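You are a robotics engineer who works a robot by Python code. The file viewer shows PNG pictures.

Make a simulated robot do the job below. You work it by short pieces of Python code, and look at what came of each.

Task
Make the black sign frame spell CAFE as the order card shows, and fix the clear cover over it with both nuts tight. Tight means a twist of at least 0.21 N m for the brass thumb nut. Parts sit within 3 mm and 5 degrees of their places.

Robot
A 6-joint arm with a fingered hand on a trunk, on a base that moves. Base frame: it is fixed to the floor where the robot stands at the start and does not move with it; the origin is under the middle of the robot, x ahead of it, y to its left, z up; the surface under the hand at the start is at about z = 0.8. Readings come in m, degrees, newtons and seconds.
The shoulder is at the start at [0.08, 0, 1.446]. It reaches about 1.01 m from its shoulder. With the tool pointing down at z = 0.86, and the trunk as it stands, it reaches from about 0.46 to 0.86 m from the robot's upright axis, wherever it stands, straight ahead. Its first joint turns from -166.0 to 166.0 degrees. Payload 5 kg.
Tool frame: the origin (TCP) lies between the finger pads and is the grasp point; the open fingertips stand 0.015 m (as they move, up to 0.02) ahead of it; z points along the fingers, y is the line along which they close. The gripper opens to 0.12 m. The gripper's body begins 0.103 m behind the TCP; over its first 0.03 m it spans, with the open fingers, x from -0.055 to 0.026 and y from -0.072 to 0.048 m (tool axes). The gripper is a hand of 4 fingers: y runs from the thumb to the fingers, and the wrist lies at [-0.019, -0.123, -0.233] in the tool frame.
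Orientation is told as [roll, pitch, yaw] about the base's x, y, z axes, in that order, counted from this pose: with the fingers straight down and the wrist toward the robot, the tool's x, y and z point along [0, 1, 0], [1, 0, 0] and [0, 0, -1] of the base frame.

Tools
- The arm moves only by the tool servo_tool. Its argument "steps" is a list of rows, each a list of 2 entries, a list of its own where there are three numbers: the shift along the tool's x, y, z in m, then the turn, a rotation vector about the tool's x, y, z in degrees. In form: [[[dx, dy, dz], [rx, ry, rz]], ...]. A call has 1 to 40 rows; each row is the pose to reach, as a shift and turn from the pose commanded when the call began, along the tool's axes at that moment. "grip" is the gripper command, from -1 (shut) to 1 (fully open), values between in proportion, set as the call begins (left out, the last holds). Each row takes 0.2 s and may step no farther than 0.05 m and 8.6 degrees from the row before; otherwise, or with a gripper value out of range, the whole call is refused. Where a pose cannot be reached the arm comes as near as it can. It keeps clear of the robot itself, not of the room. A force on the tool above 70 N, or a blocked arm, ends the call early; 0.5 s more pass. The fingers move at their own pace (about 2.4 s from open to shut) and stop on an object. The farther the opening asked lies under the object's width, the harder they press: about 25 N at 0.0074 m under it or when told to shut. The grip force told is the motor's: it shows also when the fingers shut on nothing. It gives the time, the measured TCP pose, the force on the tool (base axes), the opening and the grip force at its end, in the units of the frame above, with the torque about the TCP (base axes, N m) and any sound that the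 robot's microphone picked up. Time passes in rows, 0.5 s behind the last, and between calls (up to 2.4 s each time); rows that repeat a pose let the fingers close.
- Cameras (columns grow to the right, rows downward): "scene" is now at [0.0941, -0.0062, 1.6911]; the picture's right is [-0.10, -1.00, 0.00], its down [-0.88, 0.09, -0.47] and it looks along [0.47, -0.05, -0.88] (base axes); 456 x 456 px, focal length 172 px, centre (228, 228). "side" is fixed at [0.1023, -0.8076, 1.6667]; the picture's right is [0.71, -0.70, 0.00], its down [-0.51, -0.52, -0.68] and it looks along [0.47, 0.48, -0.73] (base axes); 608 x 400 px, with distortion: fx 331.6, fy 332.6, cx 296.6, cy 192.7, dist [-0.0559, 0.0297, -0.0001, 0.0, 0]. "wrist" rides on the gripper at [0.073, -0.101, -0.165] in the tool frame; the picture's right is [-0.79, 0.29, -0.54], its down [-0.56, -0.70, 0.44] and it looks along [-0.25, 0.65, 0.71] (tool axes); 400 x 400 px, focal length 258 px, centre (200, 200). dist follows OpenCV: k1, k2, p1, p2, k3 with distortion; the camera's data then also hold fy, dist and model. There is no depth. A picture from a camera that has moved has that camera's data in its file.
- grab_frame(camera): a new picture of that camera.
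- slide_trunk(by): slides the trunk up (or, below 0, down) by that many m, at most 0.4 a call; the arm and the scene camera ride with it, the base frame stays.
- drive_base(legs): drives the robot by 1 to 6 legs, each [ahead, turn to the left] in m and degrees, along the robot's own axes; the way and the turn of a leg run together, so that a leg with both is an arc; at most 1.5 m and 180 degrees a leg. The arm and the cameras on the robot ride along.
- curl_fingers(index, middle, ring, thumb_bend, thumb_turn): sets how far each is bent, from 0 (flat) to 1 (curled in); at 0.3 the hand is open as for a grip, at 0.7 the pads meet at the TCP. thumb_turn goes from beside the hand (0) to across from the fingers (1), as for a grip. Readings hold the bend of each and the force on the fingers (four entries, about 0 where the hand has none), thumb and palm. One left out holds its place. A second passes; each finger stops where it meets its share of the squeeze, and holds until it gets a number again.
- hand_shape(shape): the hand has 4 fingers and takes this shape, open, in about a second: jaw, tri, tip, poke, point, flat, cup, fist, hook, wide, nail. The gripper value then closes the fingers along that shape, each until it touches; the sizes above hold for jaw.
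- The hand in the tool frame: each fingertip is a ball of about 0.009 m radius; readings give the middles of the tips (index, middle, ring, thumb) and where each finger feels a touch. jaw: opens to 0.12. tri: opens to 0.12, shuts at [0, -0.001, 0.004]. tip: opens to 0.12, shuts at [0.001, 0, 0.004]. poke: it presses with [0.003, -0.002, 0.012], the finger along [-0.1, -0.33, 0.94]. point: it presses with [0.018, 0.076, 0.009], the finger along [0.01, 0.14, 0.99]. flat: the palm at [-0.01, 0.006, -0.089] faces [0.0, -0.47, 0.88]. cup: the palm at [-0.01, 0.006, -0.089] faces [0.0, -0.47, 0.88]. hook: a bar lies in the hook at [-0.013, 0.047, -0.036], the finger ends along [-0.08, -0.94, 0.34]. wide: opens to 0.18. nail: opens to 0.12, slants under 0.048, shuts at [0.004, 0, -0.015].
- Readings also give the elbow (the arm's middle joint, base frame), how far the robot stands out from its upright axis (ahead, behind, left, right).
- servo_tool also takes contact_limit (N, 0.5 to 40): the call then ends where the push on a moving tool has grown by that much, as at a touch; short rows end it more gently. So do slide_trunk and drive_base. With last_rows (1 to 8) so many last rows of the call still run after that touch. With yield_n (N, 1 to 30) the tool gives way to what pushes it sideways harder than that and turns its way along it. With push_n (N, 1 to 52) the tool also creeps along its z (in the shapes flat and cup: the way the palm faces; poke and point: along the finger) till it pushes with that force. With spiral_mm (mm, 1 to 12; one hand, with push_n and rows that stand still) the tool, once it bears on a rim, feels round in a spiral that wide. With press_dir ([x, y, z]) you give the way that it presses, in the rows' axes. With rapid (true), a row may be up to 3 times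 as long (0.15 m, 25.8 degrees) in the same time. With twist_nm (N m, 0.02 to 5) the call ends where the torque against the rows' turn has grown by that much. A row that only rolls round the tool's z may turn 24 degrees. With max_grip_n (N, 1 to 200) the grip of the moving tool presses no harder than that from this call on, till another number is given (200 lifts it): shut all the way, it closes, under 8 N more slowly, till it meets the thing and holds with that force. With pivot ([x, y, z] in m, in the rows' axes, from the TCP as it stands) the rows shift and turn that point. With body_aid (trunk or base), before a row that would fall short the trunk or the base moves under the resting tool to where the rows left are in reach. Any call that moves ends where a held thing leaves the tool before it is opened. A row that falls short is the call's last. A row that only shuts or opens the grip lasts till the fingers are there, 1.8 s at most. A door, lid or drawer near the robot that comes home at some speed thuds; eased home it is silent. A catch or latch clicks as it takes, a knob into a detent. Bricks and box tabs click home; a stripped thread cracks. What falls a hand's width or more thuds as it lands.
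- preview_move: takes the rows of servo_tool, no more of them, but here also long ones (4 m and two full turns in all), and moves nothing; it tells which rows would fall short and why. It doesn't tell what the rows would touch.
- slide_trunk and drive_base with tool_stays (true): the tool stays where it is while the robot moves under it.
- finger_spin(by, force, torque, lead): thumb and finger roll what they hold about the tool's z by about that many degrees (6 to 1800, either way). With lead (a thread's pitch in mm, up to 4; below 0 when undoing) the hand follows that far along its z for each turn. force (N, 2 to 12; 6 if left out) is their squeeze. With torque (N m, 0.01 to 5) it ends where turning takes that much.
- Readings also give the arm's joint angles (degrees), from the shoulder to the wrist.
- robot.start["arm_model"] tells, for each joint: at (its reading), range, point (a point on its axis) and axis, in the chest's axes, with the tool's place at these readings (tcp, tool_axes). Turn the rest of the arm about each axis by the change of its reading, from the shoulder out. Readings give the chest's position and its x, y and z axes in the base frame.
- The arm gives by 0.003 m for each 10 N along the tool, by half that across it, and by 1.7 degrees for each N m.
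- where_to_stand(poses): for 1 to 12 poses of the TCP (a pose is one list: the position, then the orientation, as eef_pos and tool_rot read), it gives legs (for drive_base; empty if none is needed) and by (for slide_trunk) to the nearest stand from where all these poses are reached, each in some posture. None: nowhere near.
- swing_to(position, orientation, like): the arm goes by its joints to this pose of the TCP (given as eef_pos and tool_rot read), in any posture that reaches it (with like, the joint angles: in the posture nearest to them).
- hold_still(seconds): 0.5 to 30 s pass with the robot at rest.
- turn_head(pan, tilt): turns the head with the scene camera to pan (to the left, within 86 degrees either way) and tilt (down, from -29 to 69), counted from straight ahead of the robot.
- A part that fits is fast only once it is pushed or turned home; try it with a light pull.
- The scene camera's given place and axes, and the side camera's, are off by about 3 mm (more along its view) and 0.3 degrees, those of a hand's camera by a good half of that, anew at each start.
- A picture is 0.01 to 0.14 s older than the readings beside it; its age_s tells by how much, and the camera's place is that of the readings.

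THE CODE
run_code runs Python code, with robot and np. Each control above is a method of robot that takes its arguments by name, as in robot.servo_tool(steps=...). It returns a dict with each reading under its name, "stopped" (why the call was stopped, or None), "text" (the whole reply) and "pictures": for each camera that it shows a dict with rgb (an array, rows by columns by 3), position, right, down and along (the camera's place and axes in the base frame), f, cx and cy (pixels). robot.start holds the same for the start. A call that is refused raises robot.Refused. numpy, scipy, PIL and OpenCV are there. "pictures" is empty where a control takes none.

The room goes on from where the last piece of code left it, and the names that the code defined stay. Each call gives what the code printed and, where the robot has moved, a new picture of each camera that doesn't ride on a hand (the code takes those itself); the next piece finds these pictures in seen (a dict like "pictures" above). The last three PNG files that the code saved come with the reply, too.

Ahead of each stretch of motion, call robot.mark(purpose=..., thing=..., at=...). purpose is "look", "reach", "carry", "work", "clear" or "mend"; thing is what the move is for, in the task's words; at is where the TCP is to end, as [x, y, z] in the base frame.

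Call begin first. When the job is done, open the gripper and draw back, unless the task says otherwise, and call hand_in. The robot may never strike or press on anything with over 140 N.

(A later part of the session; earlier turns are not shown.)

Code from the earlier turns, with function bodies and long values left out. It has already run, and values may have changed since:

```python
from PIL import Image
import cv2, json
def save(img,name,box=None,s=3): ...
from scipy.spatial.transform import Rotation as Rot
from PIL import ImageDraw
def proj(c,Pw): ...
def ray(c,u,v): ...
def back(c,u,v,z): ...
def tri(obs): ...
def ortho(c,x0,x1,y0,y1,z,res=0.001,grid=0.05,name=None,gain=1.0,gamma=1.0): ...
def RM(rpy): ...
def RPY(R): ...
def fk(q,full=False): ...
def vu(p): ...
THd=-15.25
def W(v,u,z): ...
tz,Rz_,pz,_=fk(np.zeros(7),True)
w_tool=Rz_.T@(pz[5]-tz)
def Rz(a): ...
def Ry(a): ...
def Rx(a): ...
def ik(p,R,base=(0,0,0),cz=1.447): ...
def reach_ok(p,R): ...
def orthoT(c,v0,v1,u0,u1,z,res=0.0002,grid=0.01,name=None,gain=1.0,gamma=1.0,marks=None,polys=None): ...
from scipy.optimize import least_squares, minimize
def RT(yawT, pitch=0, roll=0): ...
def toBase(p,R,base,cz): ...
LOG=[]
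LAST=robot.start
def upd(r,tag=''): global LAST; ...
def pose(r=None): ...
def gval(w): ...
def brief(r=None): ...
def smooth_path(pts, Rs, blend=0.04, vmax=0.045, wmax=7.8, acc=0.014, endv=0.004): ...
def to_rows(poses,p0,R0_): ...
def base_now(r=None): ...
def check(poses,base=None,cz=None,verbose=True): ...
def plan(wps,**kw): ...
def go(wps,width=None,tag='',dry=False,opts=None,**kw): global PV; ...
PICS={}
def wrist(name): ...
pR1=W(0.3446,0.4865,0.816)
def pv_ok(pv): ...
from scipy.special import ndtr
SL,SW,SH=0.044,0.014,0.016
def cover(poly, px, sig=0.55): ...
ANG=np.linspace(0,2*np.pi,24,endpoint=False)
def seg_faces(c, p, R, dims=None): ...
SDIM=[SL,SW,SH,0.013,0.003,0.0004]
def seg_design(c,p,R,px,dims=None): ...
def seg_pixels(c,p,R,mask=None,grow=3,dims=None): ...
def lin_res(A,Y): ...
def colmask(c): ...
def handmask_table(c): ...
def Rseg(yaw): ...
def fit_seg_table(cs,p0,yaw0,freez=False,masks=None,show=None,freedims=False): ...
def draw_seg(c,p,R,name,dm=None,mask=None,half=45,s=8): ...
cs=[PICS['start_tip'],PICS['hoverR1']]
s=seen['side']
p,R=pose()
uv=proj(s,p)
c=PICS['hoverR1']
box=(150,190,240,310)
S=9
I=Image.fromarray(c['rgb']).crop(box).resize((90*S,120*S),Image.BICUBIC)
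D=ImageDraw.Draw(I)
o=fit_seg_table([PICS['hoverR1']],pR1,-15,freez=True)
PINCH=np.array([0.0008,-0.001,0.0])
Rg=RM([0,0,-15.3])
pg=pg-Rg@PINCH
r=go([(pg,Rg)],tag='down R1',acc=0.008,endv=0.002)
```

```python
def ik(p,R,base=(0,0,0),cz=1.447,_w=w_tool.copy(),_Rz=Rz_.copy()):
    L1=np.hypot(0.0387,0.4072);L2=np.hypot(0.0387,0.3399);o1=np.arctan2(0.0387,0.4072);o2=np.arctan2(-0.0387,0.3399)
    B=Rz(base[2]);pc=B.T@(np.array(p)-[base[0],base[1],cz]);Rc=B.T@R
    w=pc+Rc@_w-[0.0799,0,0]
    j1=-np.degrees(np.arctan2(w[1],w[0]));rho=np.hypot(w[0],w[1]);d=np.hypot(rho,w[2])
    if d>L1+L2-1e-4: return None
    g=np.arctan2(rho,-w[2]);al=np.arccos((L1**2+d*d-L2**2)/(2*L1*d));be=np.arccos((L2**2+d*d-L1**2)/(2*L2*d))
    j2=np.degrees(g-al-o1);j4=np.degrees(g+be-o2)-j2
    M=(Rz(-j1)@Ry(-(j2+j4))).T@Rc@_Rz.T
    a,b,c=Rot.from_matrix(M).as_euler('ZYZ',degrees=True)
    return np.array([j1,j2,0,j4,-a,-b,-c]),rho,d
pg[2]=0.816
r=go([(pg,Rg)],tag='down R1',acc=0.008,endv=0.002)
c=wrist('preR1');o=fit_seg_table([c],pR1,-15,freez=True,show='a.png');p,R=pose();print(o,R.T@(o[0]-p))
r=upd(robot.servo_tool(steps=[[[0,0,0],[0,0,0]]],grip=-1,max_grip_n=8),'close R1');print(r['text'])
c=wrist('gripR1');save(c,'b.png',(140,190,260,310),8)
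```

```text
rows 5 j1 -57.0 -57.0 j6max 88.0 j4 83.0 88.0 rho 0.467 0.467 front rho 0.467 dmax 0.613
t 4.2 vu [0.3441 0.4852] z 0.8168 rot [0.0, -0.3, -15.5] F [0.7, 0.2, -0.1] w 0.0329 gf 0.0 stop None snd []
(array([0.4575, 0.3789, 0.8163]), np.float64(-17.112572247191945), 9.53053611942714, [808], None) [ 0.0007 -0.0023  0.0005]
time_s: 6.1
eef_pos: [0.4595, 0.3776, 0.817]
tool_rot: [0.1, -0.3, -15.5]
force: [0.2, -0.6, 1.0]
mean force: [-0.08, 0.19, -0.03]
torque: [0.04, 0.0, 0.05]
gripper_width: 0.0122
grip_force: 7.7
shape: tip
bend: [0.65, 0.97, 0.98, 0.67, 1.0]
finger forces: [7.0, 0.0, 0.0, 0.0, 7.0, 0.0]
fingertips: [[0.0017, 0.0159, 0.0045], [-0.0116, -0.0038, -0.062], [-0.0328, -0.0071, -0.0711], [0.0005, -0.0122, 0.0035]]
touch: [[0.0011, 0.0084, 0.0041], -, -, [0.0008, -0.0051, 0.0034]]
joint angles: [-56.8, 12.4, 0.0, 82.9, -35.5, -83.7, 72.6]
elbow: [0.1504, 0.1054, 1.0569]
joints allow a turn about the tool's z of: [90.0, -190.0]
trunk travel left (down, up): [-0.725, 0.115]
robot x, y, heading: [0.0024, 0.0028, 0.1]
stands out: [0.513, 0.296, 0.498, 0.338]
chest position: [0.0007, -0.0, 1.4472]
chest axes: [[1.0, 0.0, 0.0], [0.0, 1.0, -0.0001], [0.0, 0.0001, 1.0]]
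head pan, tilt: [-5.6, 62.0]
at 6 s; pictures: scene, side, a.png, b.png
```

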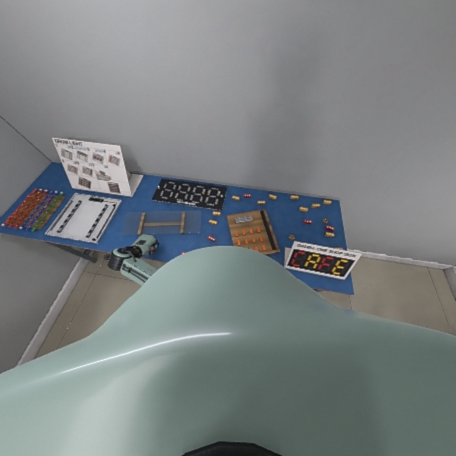

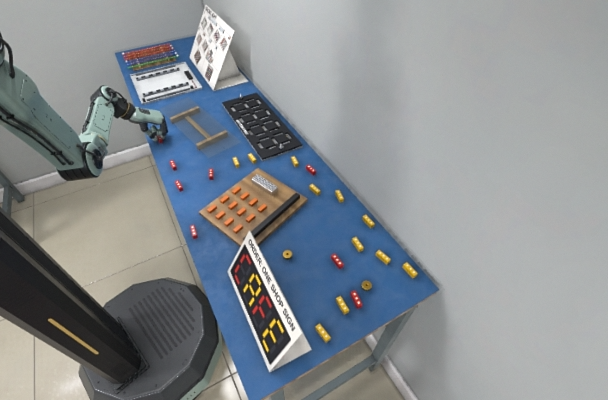

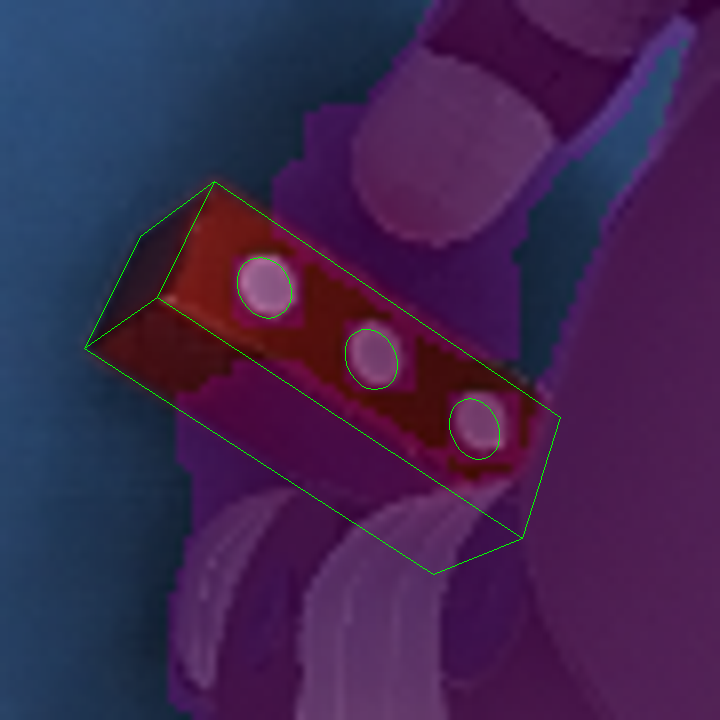

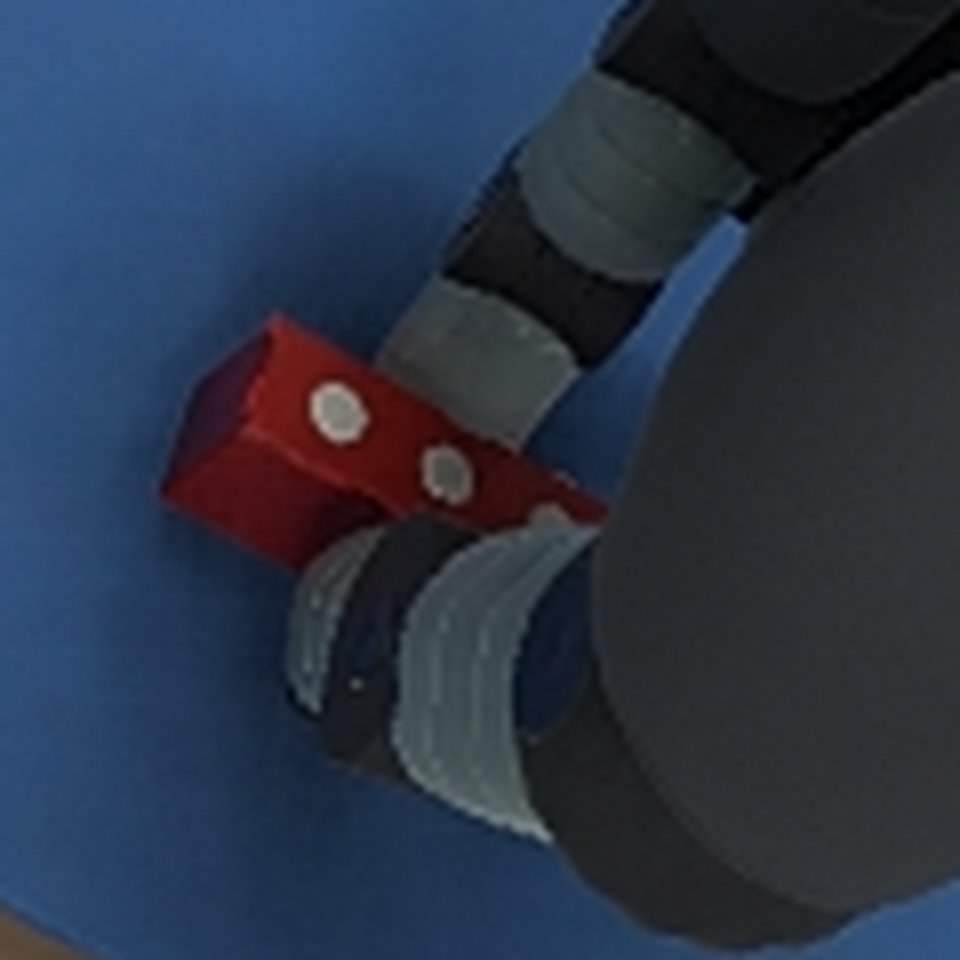

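```python
def sim_legs(legs,b):
    x,y,h=b;tr=[]
    for d,t in legs:
        for k in range(20):
            h+=t/40;x+=d/20*np.cos(np.radians(h));y+=d/20*np.sin(np.radians(h));h+=t/40;tr.append((x,y,h))
    return np.array(tr)
def solve_legs(target,hT,d1=0.1,d3=0.1,sign=1):
    b,_=base_now();hw=hT+THd
    def mk(x): return [[sign*d1,float(x[0])],[float(x[1]),0.0],[sign*d3,float(hw-b[2]-x[0])]]
    dd=target[:2]-np.array(b[:2]);a0=(np.degrees(np.arctan2(sign*dd[1],sign*dd[0]))-b[2]+180)%360-180
    s=least_squares(lambda x:sim_legs(mk(x),b)[-1,:2]-target[:2],[a0,sign*0.4]);return mk(s.x)
GRASPZ=0.8169
CD=W(0.702,0.534,0.83)
robot.mark(purpose='carry',thing='red segment to the C of the sign frame',at=[float(x) for x in CD])
p,R=pose()
r=go([(p+[0,0,0.11],R)],tag='lift R1',acc=0.010)
c=wrist('liftR1');save(c,'a.png',None,2.5)
legs=solve_legs(W(0.105,0.503,0),25);print(legs)
tr=sim_legs(legs,base_now()[0]);p,R=pose()
for x,y,h in tr[::6]: print(vu([x,y]),round(h-THd),vu(np.array([x,y,0])+Rz(h)@p))
```

```text
rows 7 j1 -57.0 -57.0 j6max 98.0 j4 84.0 99.0 rho 0.467 0.467 front rho 0.467 dmax 0.608
t 7.8 vu [0.3483 0.4864] z 0.9275 rot [0.1, -0.4, -15.4] F [-0.2, 0.6, -0.7] w 0.0121 gf 8.2 stop None snd []
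[[0.1, 75.16263090119858], [0.34856866868226627, 0.0], [0.1, -65.41263090119858]]
[0.0055 0.0018] 19 [0.3212 0.51  ]
[0.0313 0.0168] 42 [0.1279 0.6072]
[0.0493 0.0406] 64 [-0.0879  0.6229]
[0.0568 0.0694] 87 [-0.2932  0.5547]
[0.0563 0.1616] 90 [-0.3247  0.6228]
[0.0556 0.2661] 90 [-0.3255  0.7274]
[0.0548 0.3707] 90 [-0.3262  0.832 ]
[0.0556 0.4379] 81 [-0.2413  0.9574]
[0.0654 0.4661] 61 [-0.0397  1.0551]
[0.0841 0.4894] 41 [0.1829 1.0794]
at 8 s; pictures: scene, side, a.png
```

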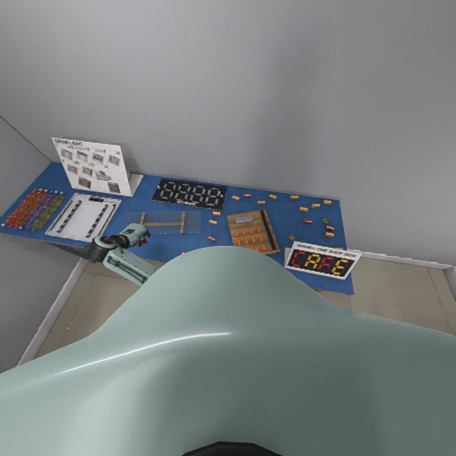

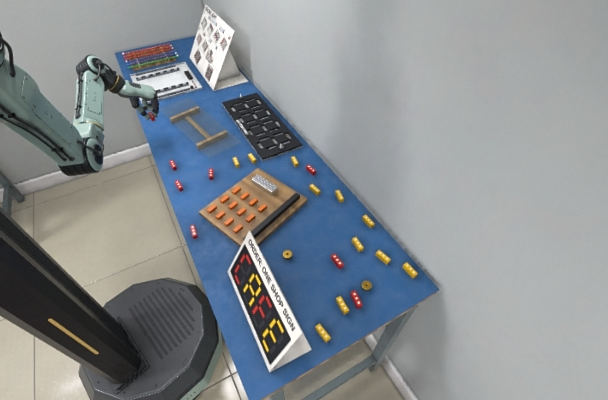

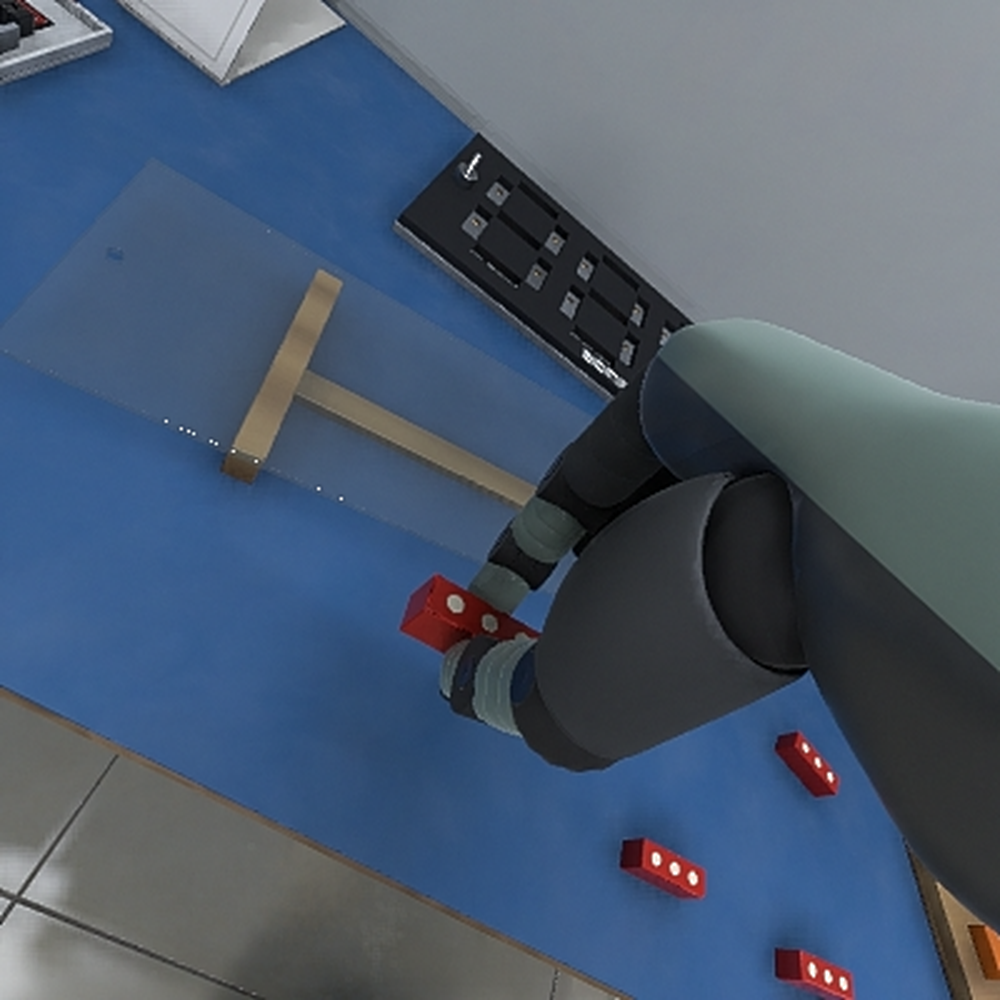

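```python
for tag,l in LOG:
    t,Rr=fk(l['joint angles']);t=t+l['chest position'];print(tag,np.array(l['eef_pos']),(t-l['eef_pos'])*1000,l['tool_rot'],RPY(Rr).round(2),l['fingertips'][0],l['fingertips'][3])
for k in PICS:
    c=PICS[k];p,R=c['tcp'];print(k,c['position'],R.T@(c['position']-p),R.T@c['along'])
r=upd(robot.drive_base(legs=[[round(a,4),round(b,2)] for a,b in legs]),'drive A');print(r['text']);print(base_now(),vu(base_now()[0]))
c=wrist('afterdrive');save(c,'a.png',None,2.5)
```

```text
tip [0.475  0.3609 1.043 ] [ 0.0137 -1.2656  1.6865] [0.1, 0.0, -0.1] [ 0.09  0.   -0.11] [-0.0002, 0.0643, 0.0054] [-0.0005, -0.0707, 0.002]
hover R1 [0.4593 0.378  0.8553] [ 0.9724 -0.9575  2.0615] [-0.1, 0.2, -15.1] [ -0.11   0.11 -15.08] [0.0013, 0.0229, 0.0035] [0.0005, -0.0259, 0.003]
down R1 [0.4596 0.3776 0.8168] [ 1.8056 -1.7627  1.7533] [0.0, -0.3, -15.5] [ -0.13  -0.36 -15.56] [0.0015, 0.0245, 0.0051] [0.0005, -0.0257, 0.0036]
close R1 [0.4595 0.3776 0.817 ] [ 1.684  -1.2313  1.4478] [0.1, -0.3, -15.5] [ -0.03  -0.29 -15.5 ] [0.0017, 0.0159, 0.0045] [0.0005, -0.0122, 0.0035]
lift R1 [0.464  0.3777 0.9275] [-0.5394 -1.5969  0.5644] [0.1, -0.4, -15.4] [ -0.02  -0.38 -15.54] [0.0017, 0.0159, 0.0045] [0.0005, -0.0122, 0.0035]
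start_tip [0.3734 0.4319 1.2079] [ 0.0711 -0.1017 -0.1648] [-0.2523  0.6533  0.7138]
hoverR1 [0.3801 0.4737 1.0208] [ 0.0715 -0.102  -0.1653] [-0.2512  0.6547  0.713 ]
preR1 [0.3804 0.4743 0.9817] [ 0.072  -0.1013 -0.1654] [-0.2538  0.6521  0.7144]
gripR1 [0.3803 0.4742 0.982 ] [ 0.0722 -0.1013 -0.1654] [-0.2544  0.6521  0.7143]
liftR1 [0.3831 0.4733 1.0901] [ 0.071  -0.1022 -0.1632] [-0.254   0.6522  0.7142]
time_s: 17.3
eef_pos: [0.6022, 0.9223, 0.9243]
tool_rot: [0.0, -0.2, -3.7]
force: [0.0, -0.3, 0.6]
torque: [-0.01, -0.01, 0.0]
gripper_width: 0.0128
grip_force: 8.1
shape: tip
bend: [0.66, 1.0, 1.0, 0.67, 1.0]
finger forces: [6.8, 0.0, 0.0, 0.0, 6.7, 0.0]
fingertips: [[0.0016, 0.0153, 0.0037], [-0.0102, -0.003, -0.0694], [-0.0327, -0.0057, -0.0783], [0.0012, -0.0132, 0.0032]]
touch: [[0.0021, 0.0083, 0.0046], -, -, [0.0004, -0.0049, 0.0044]]
joint angles: [-56.6, 14.7, 0.0, 98.2, -35.6, -97.9, 62.3]
elbow: [0.3559, 0.6053, 1.0618]
trunk travel left (down, up): [-0.725, 0.115]
robot x, y, heading: [0.2233, 0.4571, 11.7]
stands out: [0.515, 0.296, 0.498, 0.338]
chest position: [0.2263, 0.4583, 1.4461]
chest axes: [[0.979, 0.2041, -0.0004], [-0.2041, 0.979, 0.0], [0.0004, 0.0, 1.0]]
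head pan, tilt: [-5.6, 62.0]
((0.2263, 0.4583, np.float64(11.776234831683958)), 1.4461) [0.0978 0.5017]
at 17 s; pictures: scene, side, a.png
```

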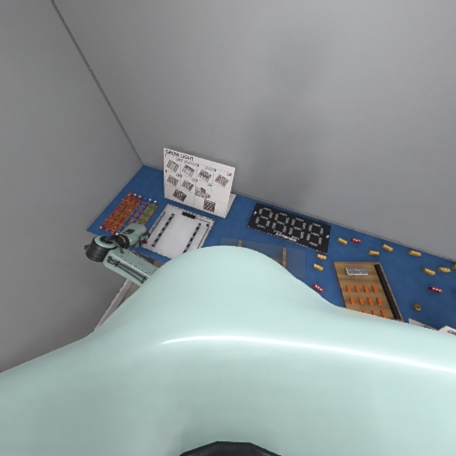

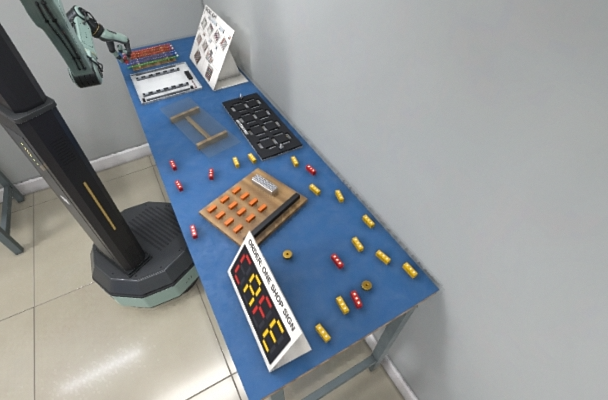

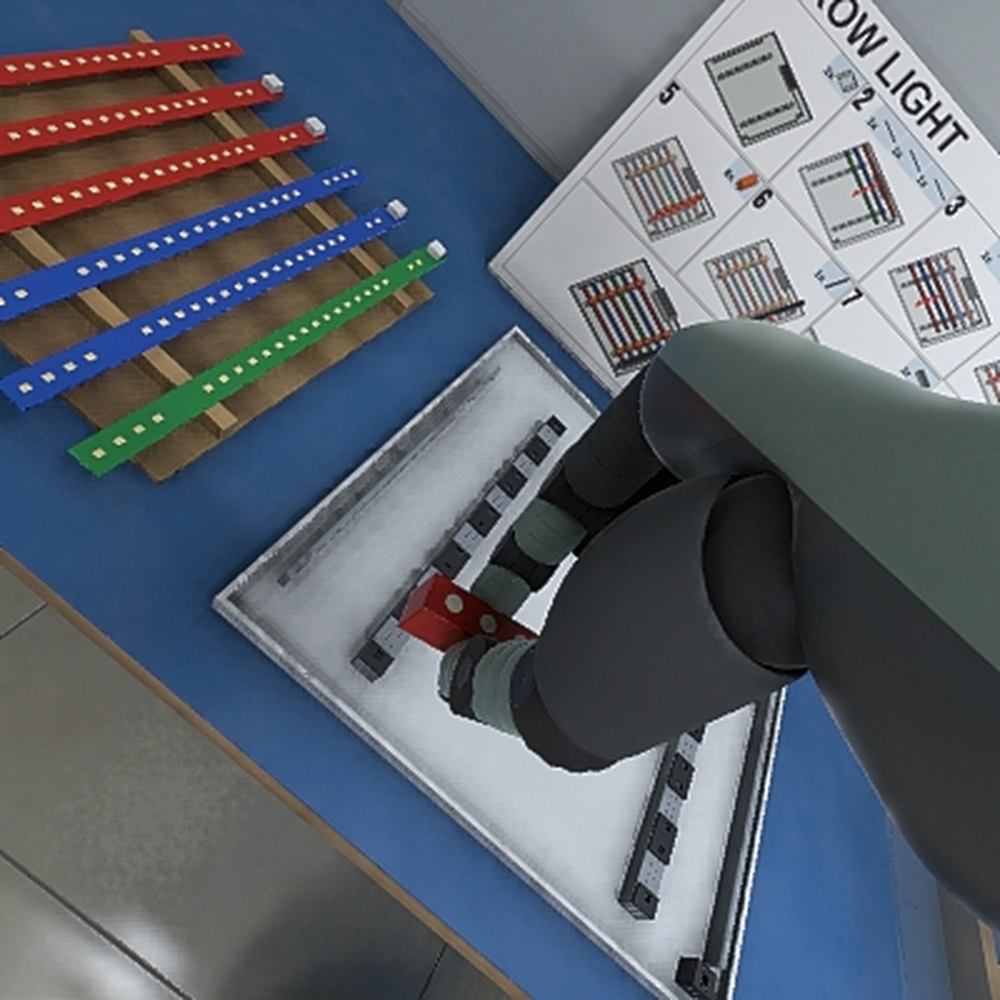

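```python
r=go([(W(0.702,0.534,0.93),RT(0)),(W(0.702,0.534,0.868),RT(0))],tag='hover Cd',blend=0.08)
c=wrist('hoverCd');save(c,'a.png',None,3)
orthoT(c,0.655,0.90,0.33,0.63,0.8125,0.00025,name='b.png',gamma=0.6)
```

```text
rows 19 j1 -56.0 30.0 j6max 98.0 j4 100.0 123.0 rho 0.317 0.46 front rho 0.317 dmax 0.543
t 21.4 vu [0.7041 0.5327] z 0.869 rot [0.0, 0.0, -15.2] F [0.2, 0.7, -0.1] w 0.0128 gf 7.6 stop None snd []
at 21 s; pictures: scene, side, a.png, b.png
```

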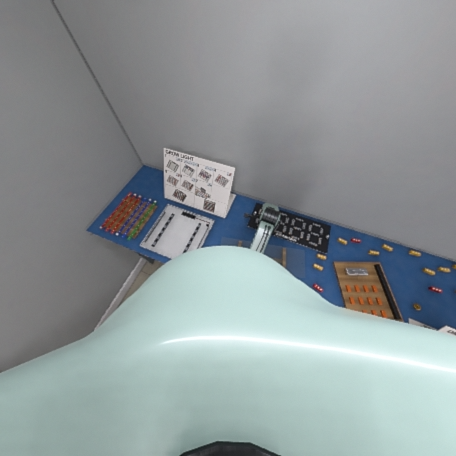

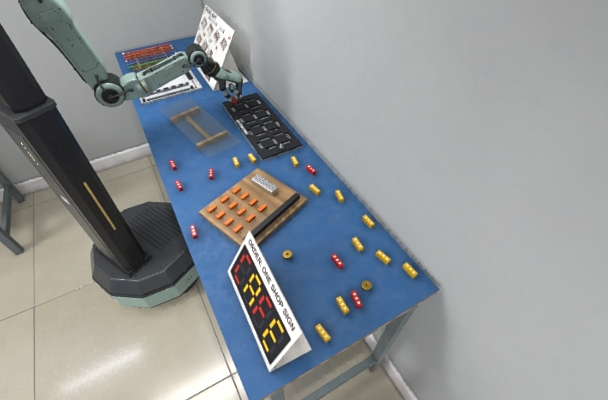

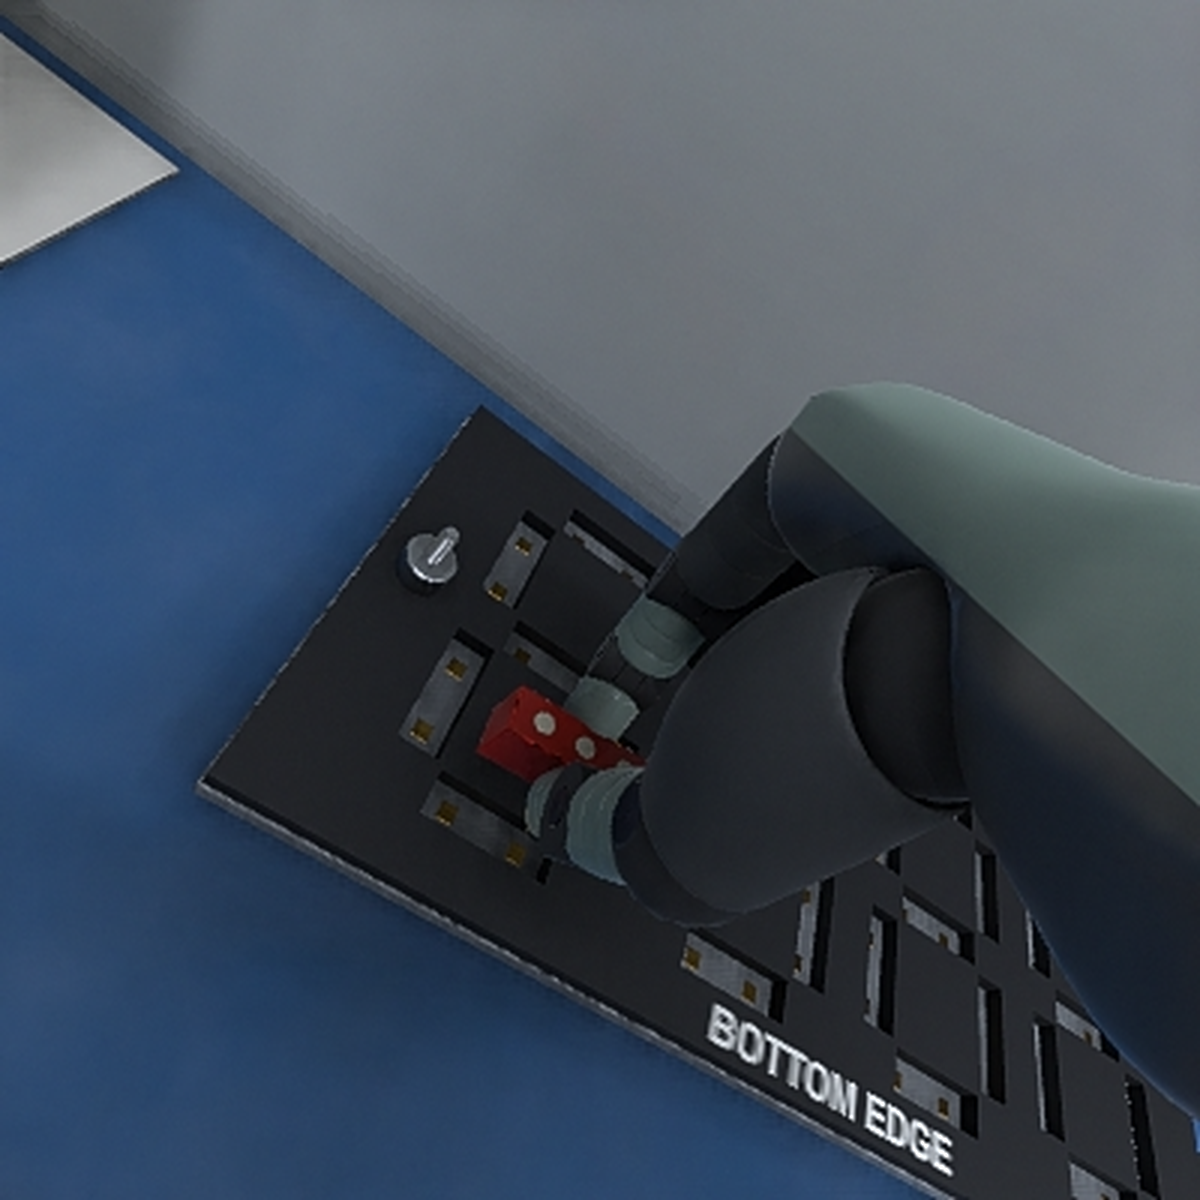

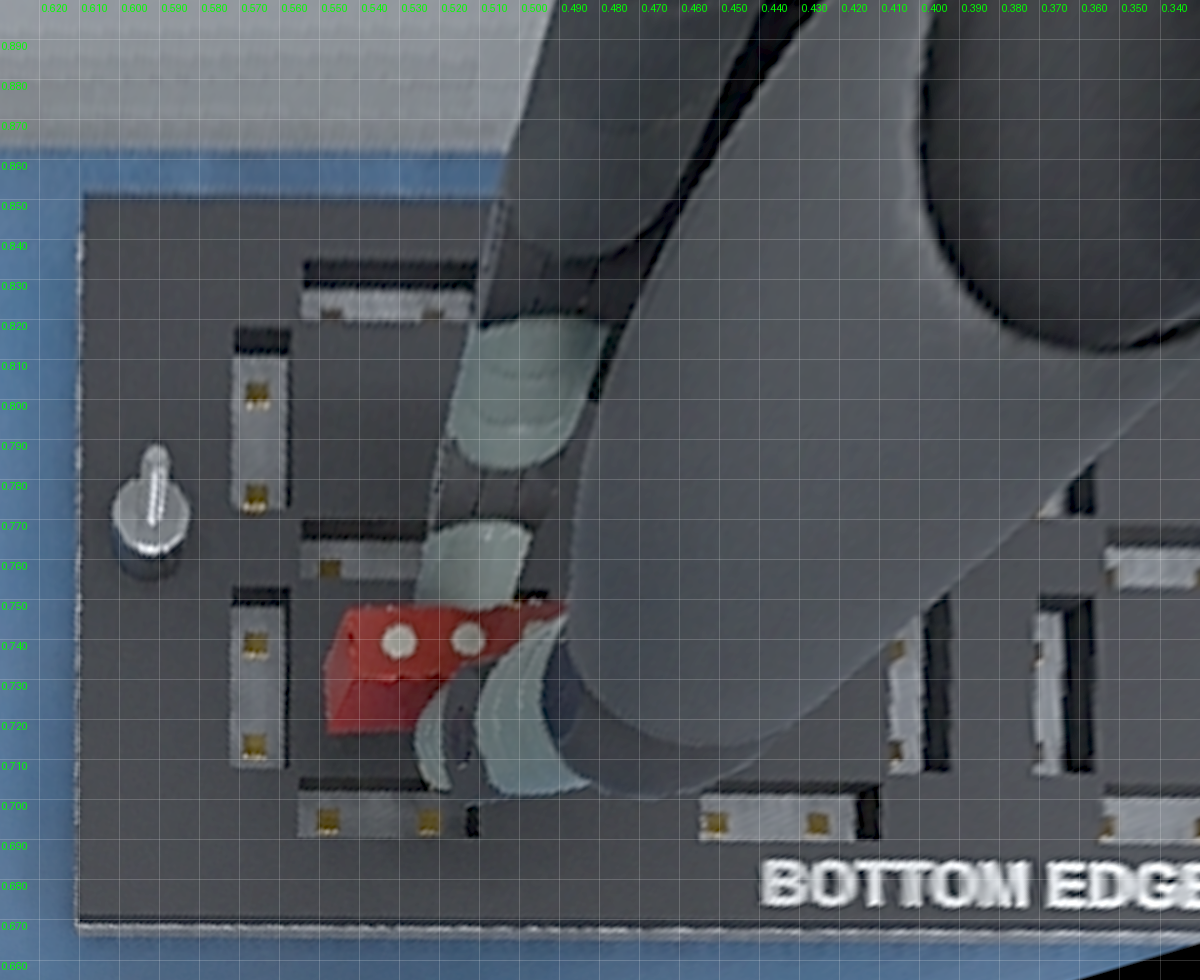

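```python
from scipy.ndimage import gaussian_filter1d, map_coordinates
def measure(c,uv,tan,search,minc=4.0,sig=0.5):
    if '_f' not in c: c['_f']=c['rgb'].astype(np.float32)
    n=np.stack([-tan[:,1],tan[:,0]],1);st=0.2;offs=np.arange(-search-2,search+2+1e-6,st)
    prof=0
    for t in (-1,0,1):
        q=uv[:,None,:]+offs[None,:,None]*n[:,None,:]+t*0.8*tan[:,None,:]
        prof=prof+cv2.remap(c['_f'],(q[...,0]-.5).astype(np.float32),(q[...,1]-.5).astype(np.float32),cv2.INTER_CUBIC,borderMode=cv2.BORDER_REPLICATE)/3
    g=np.sqrt((gaussian_filter1d(prof,sig/st,axis=1,order=1)**2).mean(2))/st
    ism=np.zeros_like(g,bool);ism[:,1:-1]=(g[:,1:-1]>=g[:,:-2])&(g[:,1:-1]>g[:,2:]);ism&=(np.abs(offs)<=search)[None]
    sc=np.where(ism,g*np.exp(-0.5*(offs/(0.7*search))**2)[None],0);i=np.clip(sc.argmax(1),1,len(offs)-2);k=np.arange(len(uv))
    a,b,d=g[k,i-1],g[k,i],g[k,i+1];sub=0.5*(a-d)/np.minimum(a-2*b+d,-1e-9)
    off=offs[i]+np.clip(sub,-1,1)*st;ok=(sc[k,i]>0)&(b>minc)
    return uv+off[:,None]*n,n,np.where(ok,np.minimum(1,b/15.),0),off
def polymask(polys,grow=0):
    m=np.zeros((400,400),np.uint8)
    for p in polys: cv2.fillPoly(m,[np.round(np.array(p)).astype(np.int32)],1)
    return cv2.dilate(m,cv2.getStructuringElement(cv2.MORPH_ELLIPSE,(2*grow+1,2*grow+1))) if grow else m
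PALM=np.array([(1000,405),(900,385),(790,330),(720,318),(670,335),(645,365),(640,510),(575,560),(545,615),(530,660),(520,740),(555,768),(600,772),(640,758),(810,670),(860,760),(920,860),(1000,935)])/2.5
THUMB_X=np.array([(545,635),(510,641),(490,643),(470,637),(455,645),(440,665),(440,700),(460,718),(520,740),(560,700)])/2.5
INDEX_X=np.array([(645,365),(555,460),(500,530),(468,585),(510,620),(560,600),(680,480)])/2.5
def inmask(m,uv,b=3):
    u=np.floor(uv).astype(int);out=(u[:,0]<b)|(u[:,1]<b)|(u[:,0]>=m.shape[1]-b)|(u[:,1]>=m.shape[0]-b)
    return out|(m[np.clip(u[:,1],0,m.shape[0]-1),np.clip(u[:,0],0,m.shape[1]-1)]>0)
# frame model: a along the bottom edge to the left, b towards the top edge, h up from the top face
FD=dict(pitch=0.100,sa=0.032,sb=0.032,L=0.0452,W=0.0152,D=0.008,ha=0.229,hb=0.0905,b0=0.002,a0=0.0)
FKEYS=list(FD)
POCK={'a':(0,2,0),'g':(0,0,0),'d':(0,-2,0),'f':(1,1,1),'b':(-1,1,1),'e':(1,-1,1),'c':(-1,-1,1)}
LET='CAFE'
def pocket_ab(name,fd=None):
    fd=fd or FD;i=LET.index(name[0]);x,y,vert=POCK[name[1]]
    return (1.5-i)*fd['pitch']+x*fd['sa'],y*fd['sb'],vert
def frame_pts(fd,n=1):
    Pn=[];T=[];info=[]
    for l in LET:
        for s in POCK:
            a,b,vert=pocket_ab(l+s,fd);ha,hb=(fd['W']/2,fd['L']/2) if vert else (fd['L']/2,fd['W']/2)
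            for lev,h in enumerate((0,-fd['D'])):
                for sg in (-1,1):
                    for t in np.linspace(-1,1,3 if vert else 10)*(0.5 if vert else 0.85): Pn.append((a+t*ha,b+sg*hb,h));T.append((1,0,0));info.append((l+s,lev,0,sg,a,b,ha,hb))
                    for t in np.linspace(-1,1,10 if vert else 3)*(0.85 if vert else 0.5): Pn.append((a+sg*ha,b+t*hb,h));T.append((0,1,0));info.append((l+s,lev,sg,0,a,b,ha,hb))
    for sg in (-1,1):
        for t in np.linspace(-.98,.98,70): Pn.append((fd['a0']+t*fd['ha'],-fd['b0']+sg*fd['hb'],0));T.append((1,0,0));info.append(('out',2,0,sg,0,0,0,0))
        for t in np.linspace(-.96,.96,30): Pn.append((fd['a0']+sg*fd['ha'],-fd['b0']+t*fd['hb'],0));T.append((0,1,0));info.append(('out',2,sg,0,0,0,0,0))
    return np.array(Pn),np.array(T,float),np.array([i[0] for i in info]),np.array([i[1:] for i in info])
def Fmat(x):
    # x: world x,y,z (mm), yaw, two tilts (deg) -> origin and axes (a, b, h as columns; left-handed order kept by construction)
    R=Rz(x[3])@Rx(x[4])@Ry(x[5]);return np.array(x[:3])/1000,np.stack([R[:,1],R[:,0],R[:,2]],1)
def frame_vis(c,o,A,Pn,T,names,inf,mask,filled=()):
    cam=A.T@(c['position']-o);X=o+Pn@A.T;uv=proj(c,X);tan=proj(c,X+1e-3*T@A.T)-uv;tan/=np.linalg.norm(tan,axis=1)[:,None]
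    ok=~inmask(mask,uv)&(((X-c['position'])@c['along'])>0.05)&~np.isin(names,list(filled))
    lev,na,nb,a,b,ha,hb=inf.T;d=cam-Pn;sc=c['f']/np.linalg.norm(d,axis=1);cosv=d[:,2]/np.linalg.norm(d,axis=1)
    D=-Pn[:,2].min();ex=d[:,:2]*(D/d[:,2])[:,None]        # sideways shift of the ray over the pocket's depth
    face=-(na*ex[:,0]+nb*ex[:,1])                            # >0: this wall is seen
    wid=np.where(na!=0,2*ha,2*hb);px=sc*cosv
    top=Pn[:,:2]+ex;inside=(np.abs(top[:,0]-a)<ha-np.where(na==0,0.0015,0))&(np.abs(top[:,1]-b)<hb-np.where(nb==0,0.0015,0))
    ok&=np.where(lev==1,inside&(face*px>2.0)&((wid-face)*px>2.0),True)
    ok&=np.where(lev==0,np.where(face>0,face*px>2.0,((wid+face)*px>2.0)|(wid+face<0)),True)
    out_face=(na*d[:,0]+nb*d[:,1])/d[:,2]
    ok&=np.where(lev==2,out_face<-0.25,True)
    return ok,uv,tan
def fit_frame(c,x0,mask,filled=(),fd=None,freed=(),searches=(4,2.5,1.5,1.2),tiltsig=0.15,show=None,verbose=True):
    fd=dict(fd or FD);x=np.r_[x0,[fd[k]*1000 for k in freed]].astype(float);base=frame_pts(fd)
    def pts(x):
        if not freed: return base
        f=dict(fd);f.update({k:v/1000 for k,v in zip(freed,x[6:])});return frame_pts(f)
    for s in searches:
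        Pn,T,names,inf=pts(x);o,A=Fmat(x);ok,uv,tan=frame_vis(c,o,A,Pn,T,names,inf,mask,filled)
        m,n,w,off=measure(c,uv[ok],tan[ok],s)
        def f(x):
            o,A=Fmat(x);q=proj(c,o+pts(x)[0][ok]@A.T);return np.r_[w*((q-m)*n).sum(1),0.2*(x[4:6]-x0[4:6])/tiltsig]
        xs=x.copy();sol=least_squares(lambda d:f(xs+d-1),np.ones(len(x)),loss='cauchy',f_scale=max(0.25,s/5),diff_step=1e-3);x=xs+sol.x-1
    res=sol.fun[:-2][w>0]/w[w>0];cov=np.linalg.inv(sol.jac.T@sol.jac)*0.2**2
    if verbose: print('frame',x.round(2),'n',int((w>0).sum()),'mad',np.median(np.abs(res)).round(3),'sd',np.sqrt(np.diag(cov)).round(2))
    if show:
        S=4;I=Image.fromarray((255*(c['rgb']/255.)**0.6).astype(np.uint8)).resize((400*S,400*S),Image.BICUBIC);D=ImageDraw.Draw(I);o,A=Fmat(x);q=proj(c,o+pts(x)[0][ok]@A.T)
        for a,b,ww in zip(q,m,w):
            D.ellipse([a[0]*S-1,a[1]*S-1,a[0]*S+1,a[1]*S+1],fill=(0,255,0) if ww>0 else (255,0,0))
        lo=np.maximum(q.min(0)*S-30,0);hi=np.minimum(q.max(0)*S+30,400*S);I.crop((*lo,*hi)).save(show)
    return x
c=PICS['hoverCd'];p,R=c['tcp']
SEGBOX=np.array([(395,625),(435,568),(545,630),(450,660)])/2.5
MASK_X=polymask([PALM,THUMB_X,INDEX_X,SEGBOX],3)
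fc=W(0.7615,0.382,0.8128);FX=np.r_[fc*1000,THd+0.3,0,0]
FX=fit_frame(c,FX,MASK_X,searches=(5,4,2.5,1.5))
x=fit_frame(c,FX*[1,1,1,1,0,0],MASK_X,freed=('sa','sb','L','W','D','ha','hb'),searches=(2.5,1.5,1.2),show='a.png')
print(vu(x[:2]/1000))
```

```text
frame [834.41 169.26 813.81 -15.59   0.19  -0.13] n 349 mad 0.139 sd [0.04 0.07 0.07 0.02 0.02 0.04]
Traceback (most recent call last):
  File "code21", line 87, in <module>
    x=fit_frame(c,FX*[1,1,1,1,0,0],MASK_X,freed=('sa','sb','L','W','D','ha','hb'),searches=(2.5,1.5,1.2),show='a.png')
  File "code21", line 74, in fit_frame
    res=sol.fun[:-2][w>0]/w[w>0];cov=np.linalg.inv(sol.jac.T@sol.jac)*0.2**2
                                     ~~~~~~~~~~~~~^^^^^^^^^^^^^^^^^^^
numpy.linalg.LinAlgError: Singular matrix
at 21 s; pictures: none, as the robot has not moved
```

```python
_inv=np.linalg.inv
x=fit_frame(c,FX*[1,1,1,1,0,0],MASK_X,freed=('sa','sb','L','W','D'),searches=(2.5,1.5,1.2),show='a.png')
print(vu(x[:2]/1000))
save((255*(c['rgb']/255.)**0.55).astype(np.uint8),'b.png',(120,160,240,310),8)
```

```text
frame [834.43 169.34 813.78 -15.65   0.15  -0.    32.04  32.12  44.84  14.84   7.54] n 352 mad 0.09 sd [0.09 0.12 0.13 0.02 0.03 0.06 0.05 0.04 0.1  0.06 0.07]
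[0.7605 0.3829]
at 21 s; pictures: a.png, b.png
```

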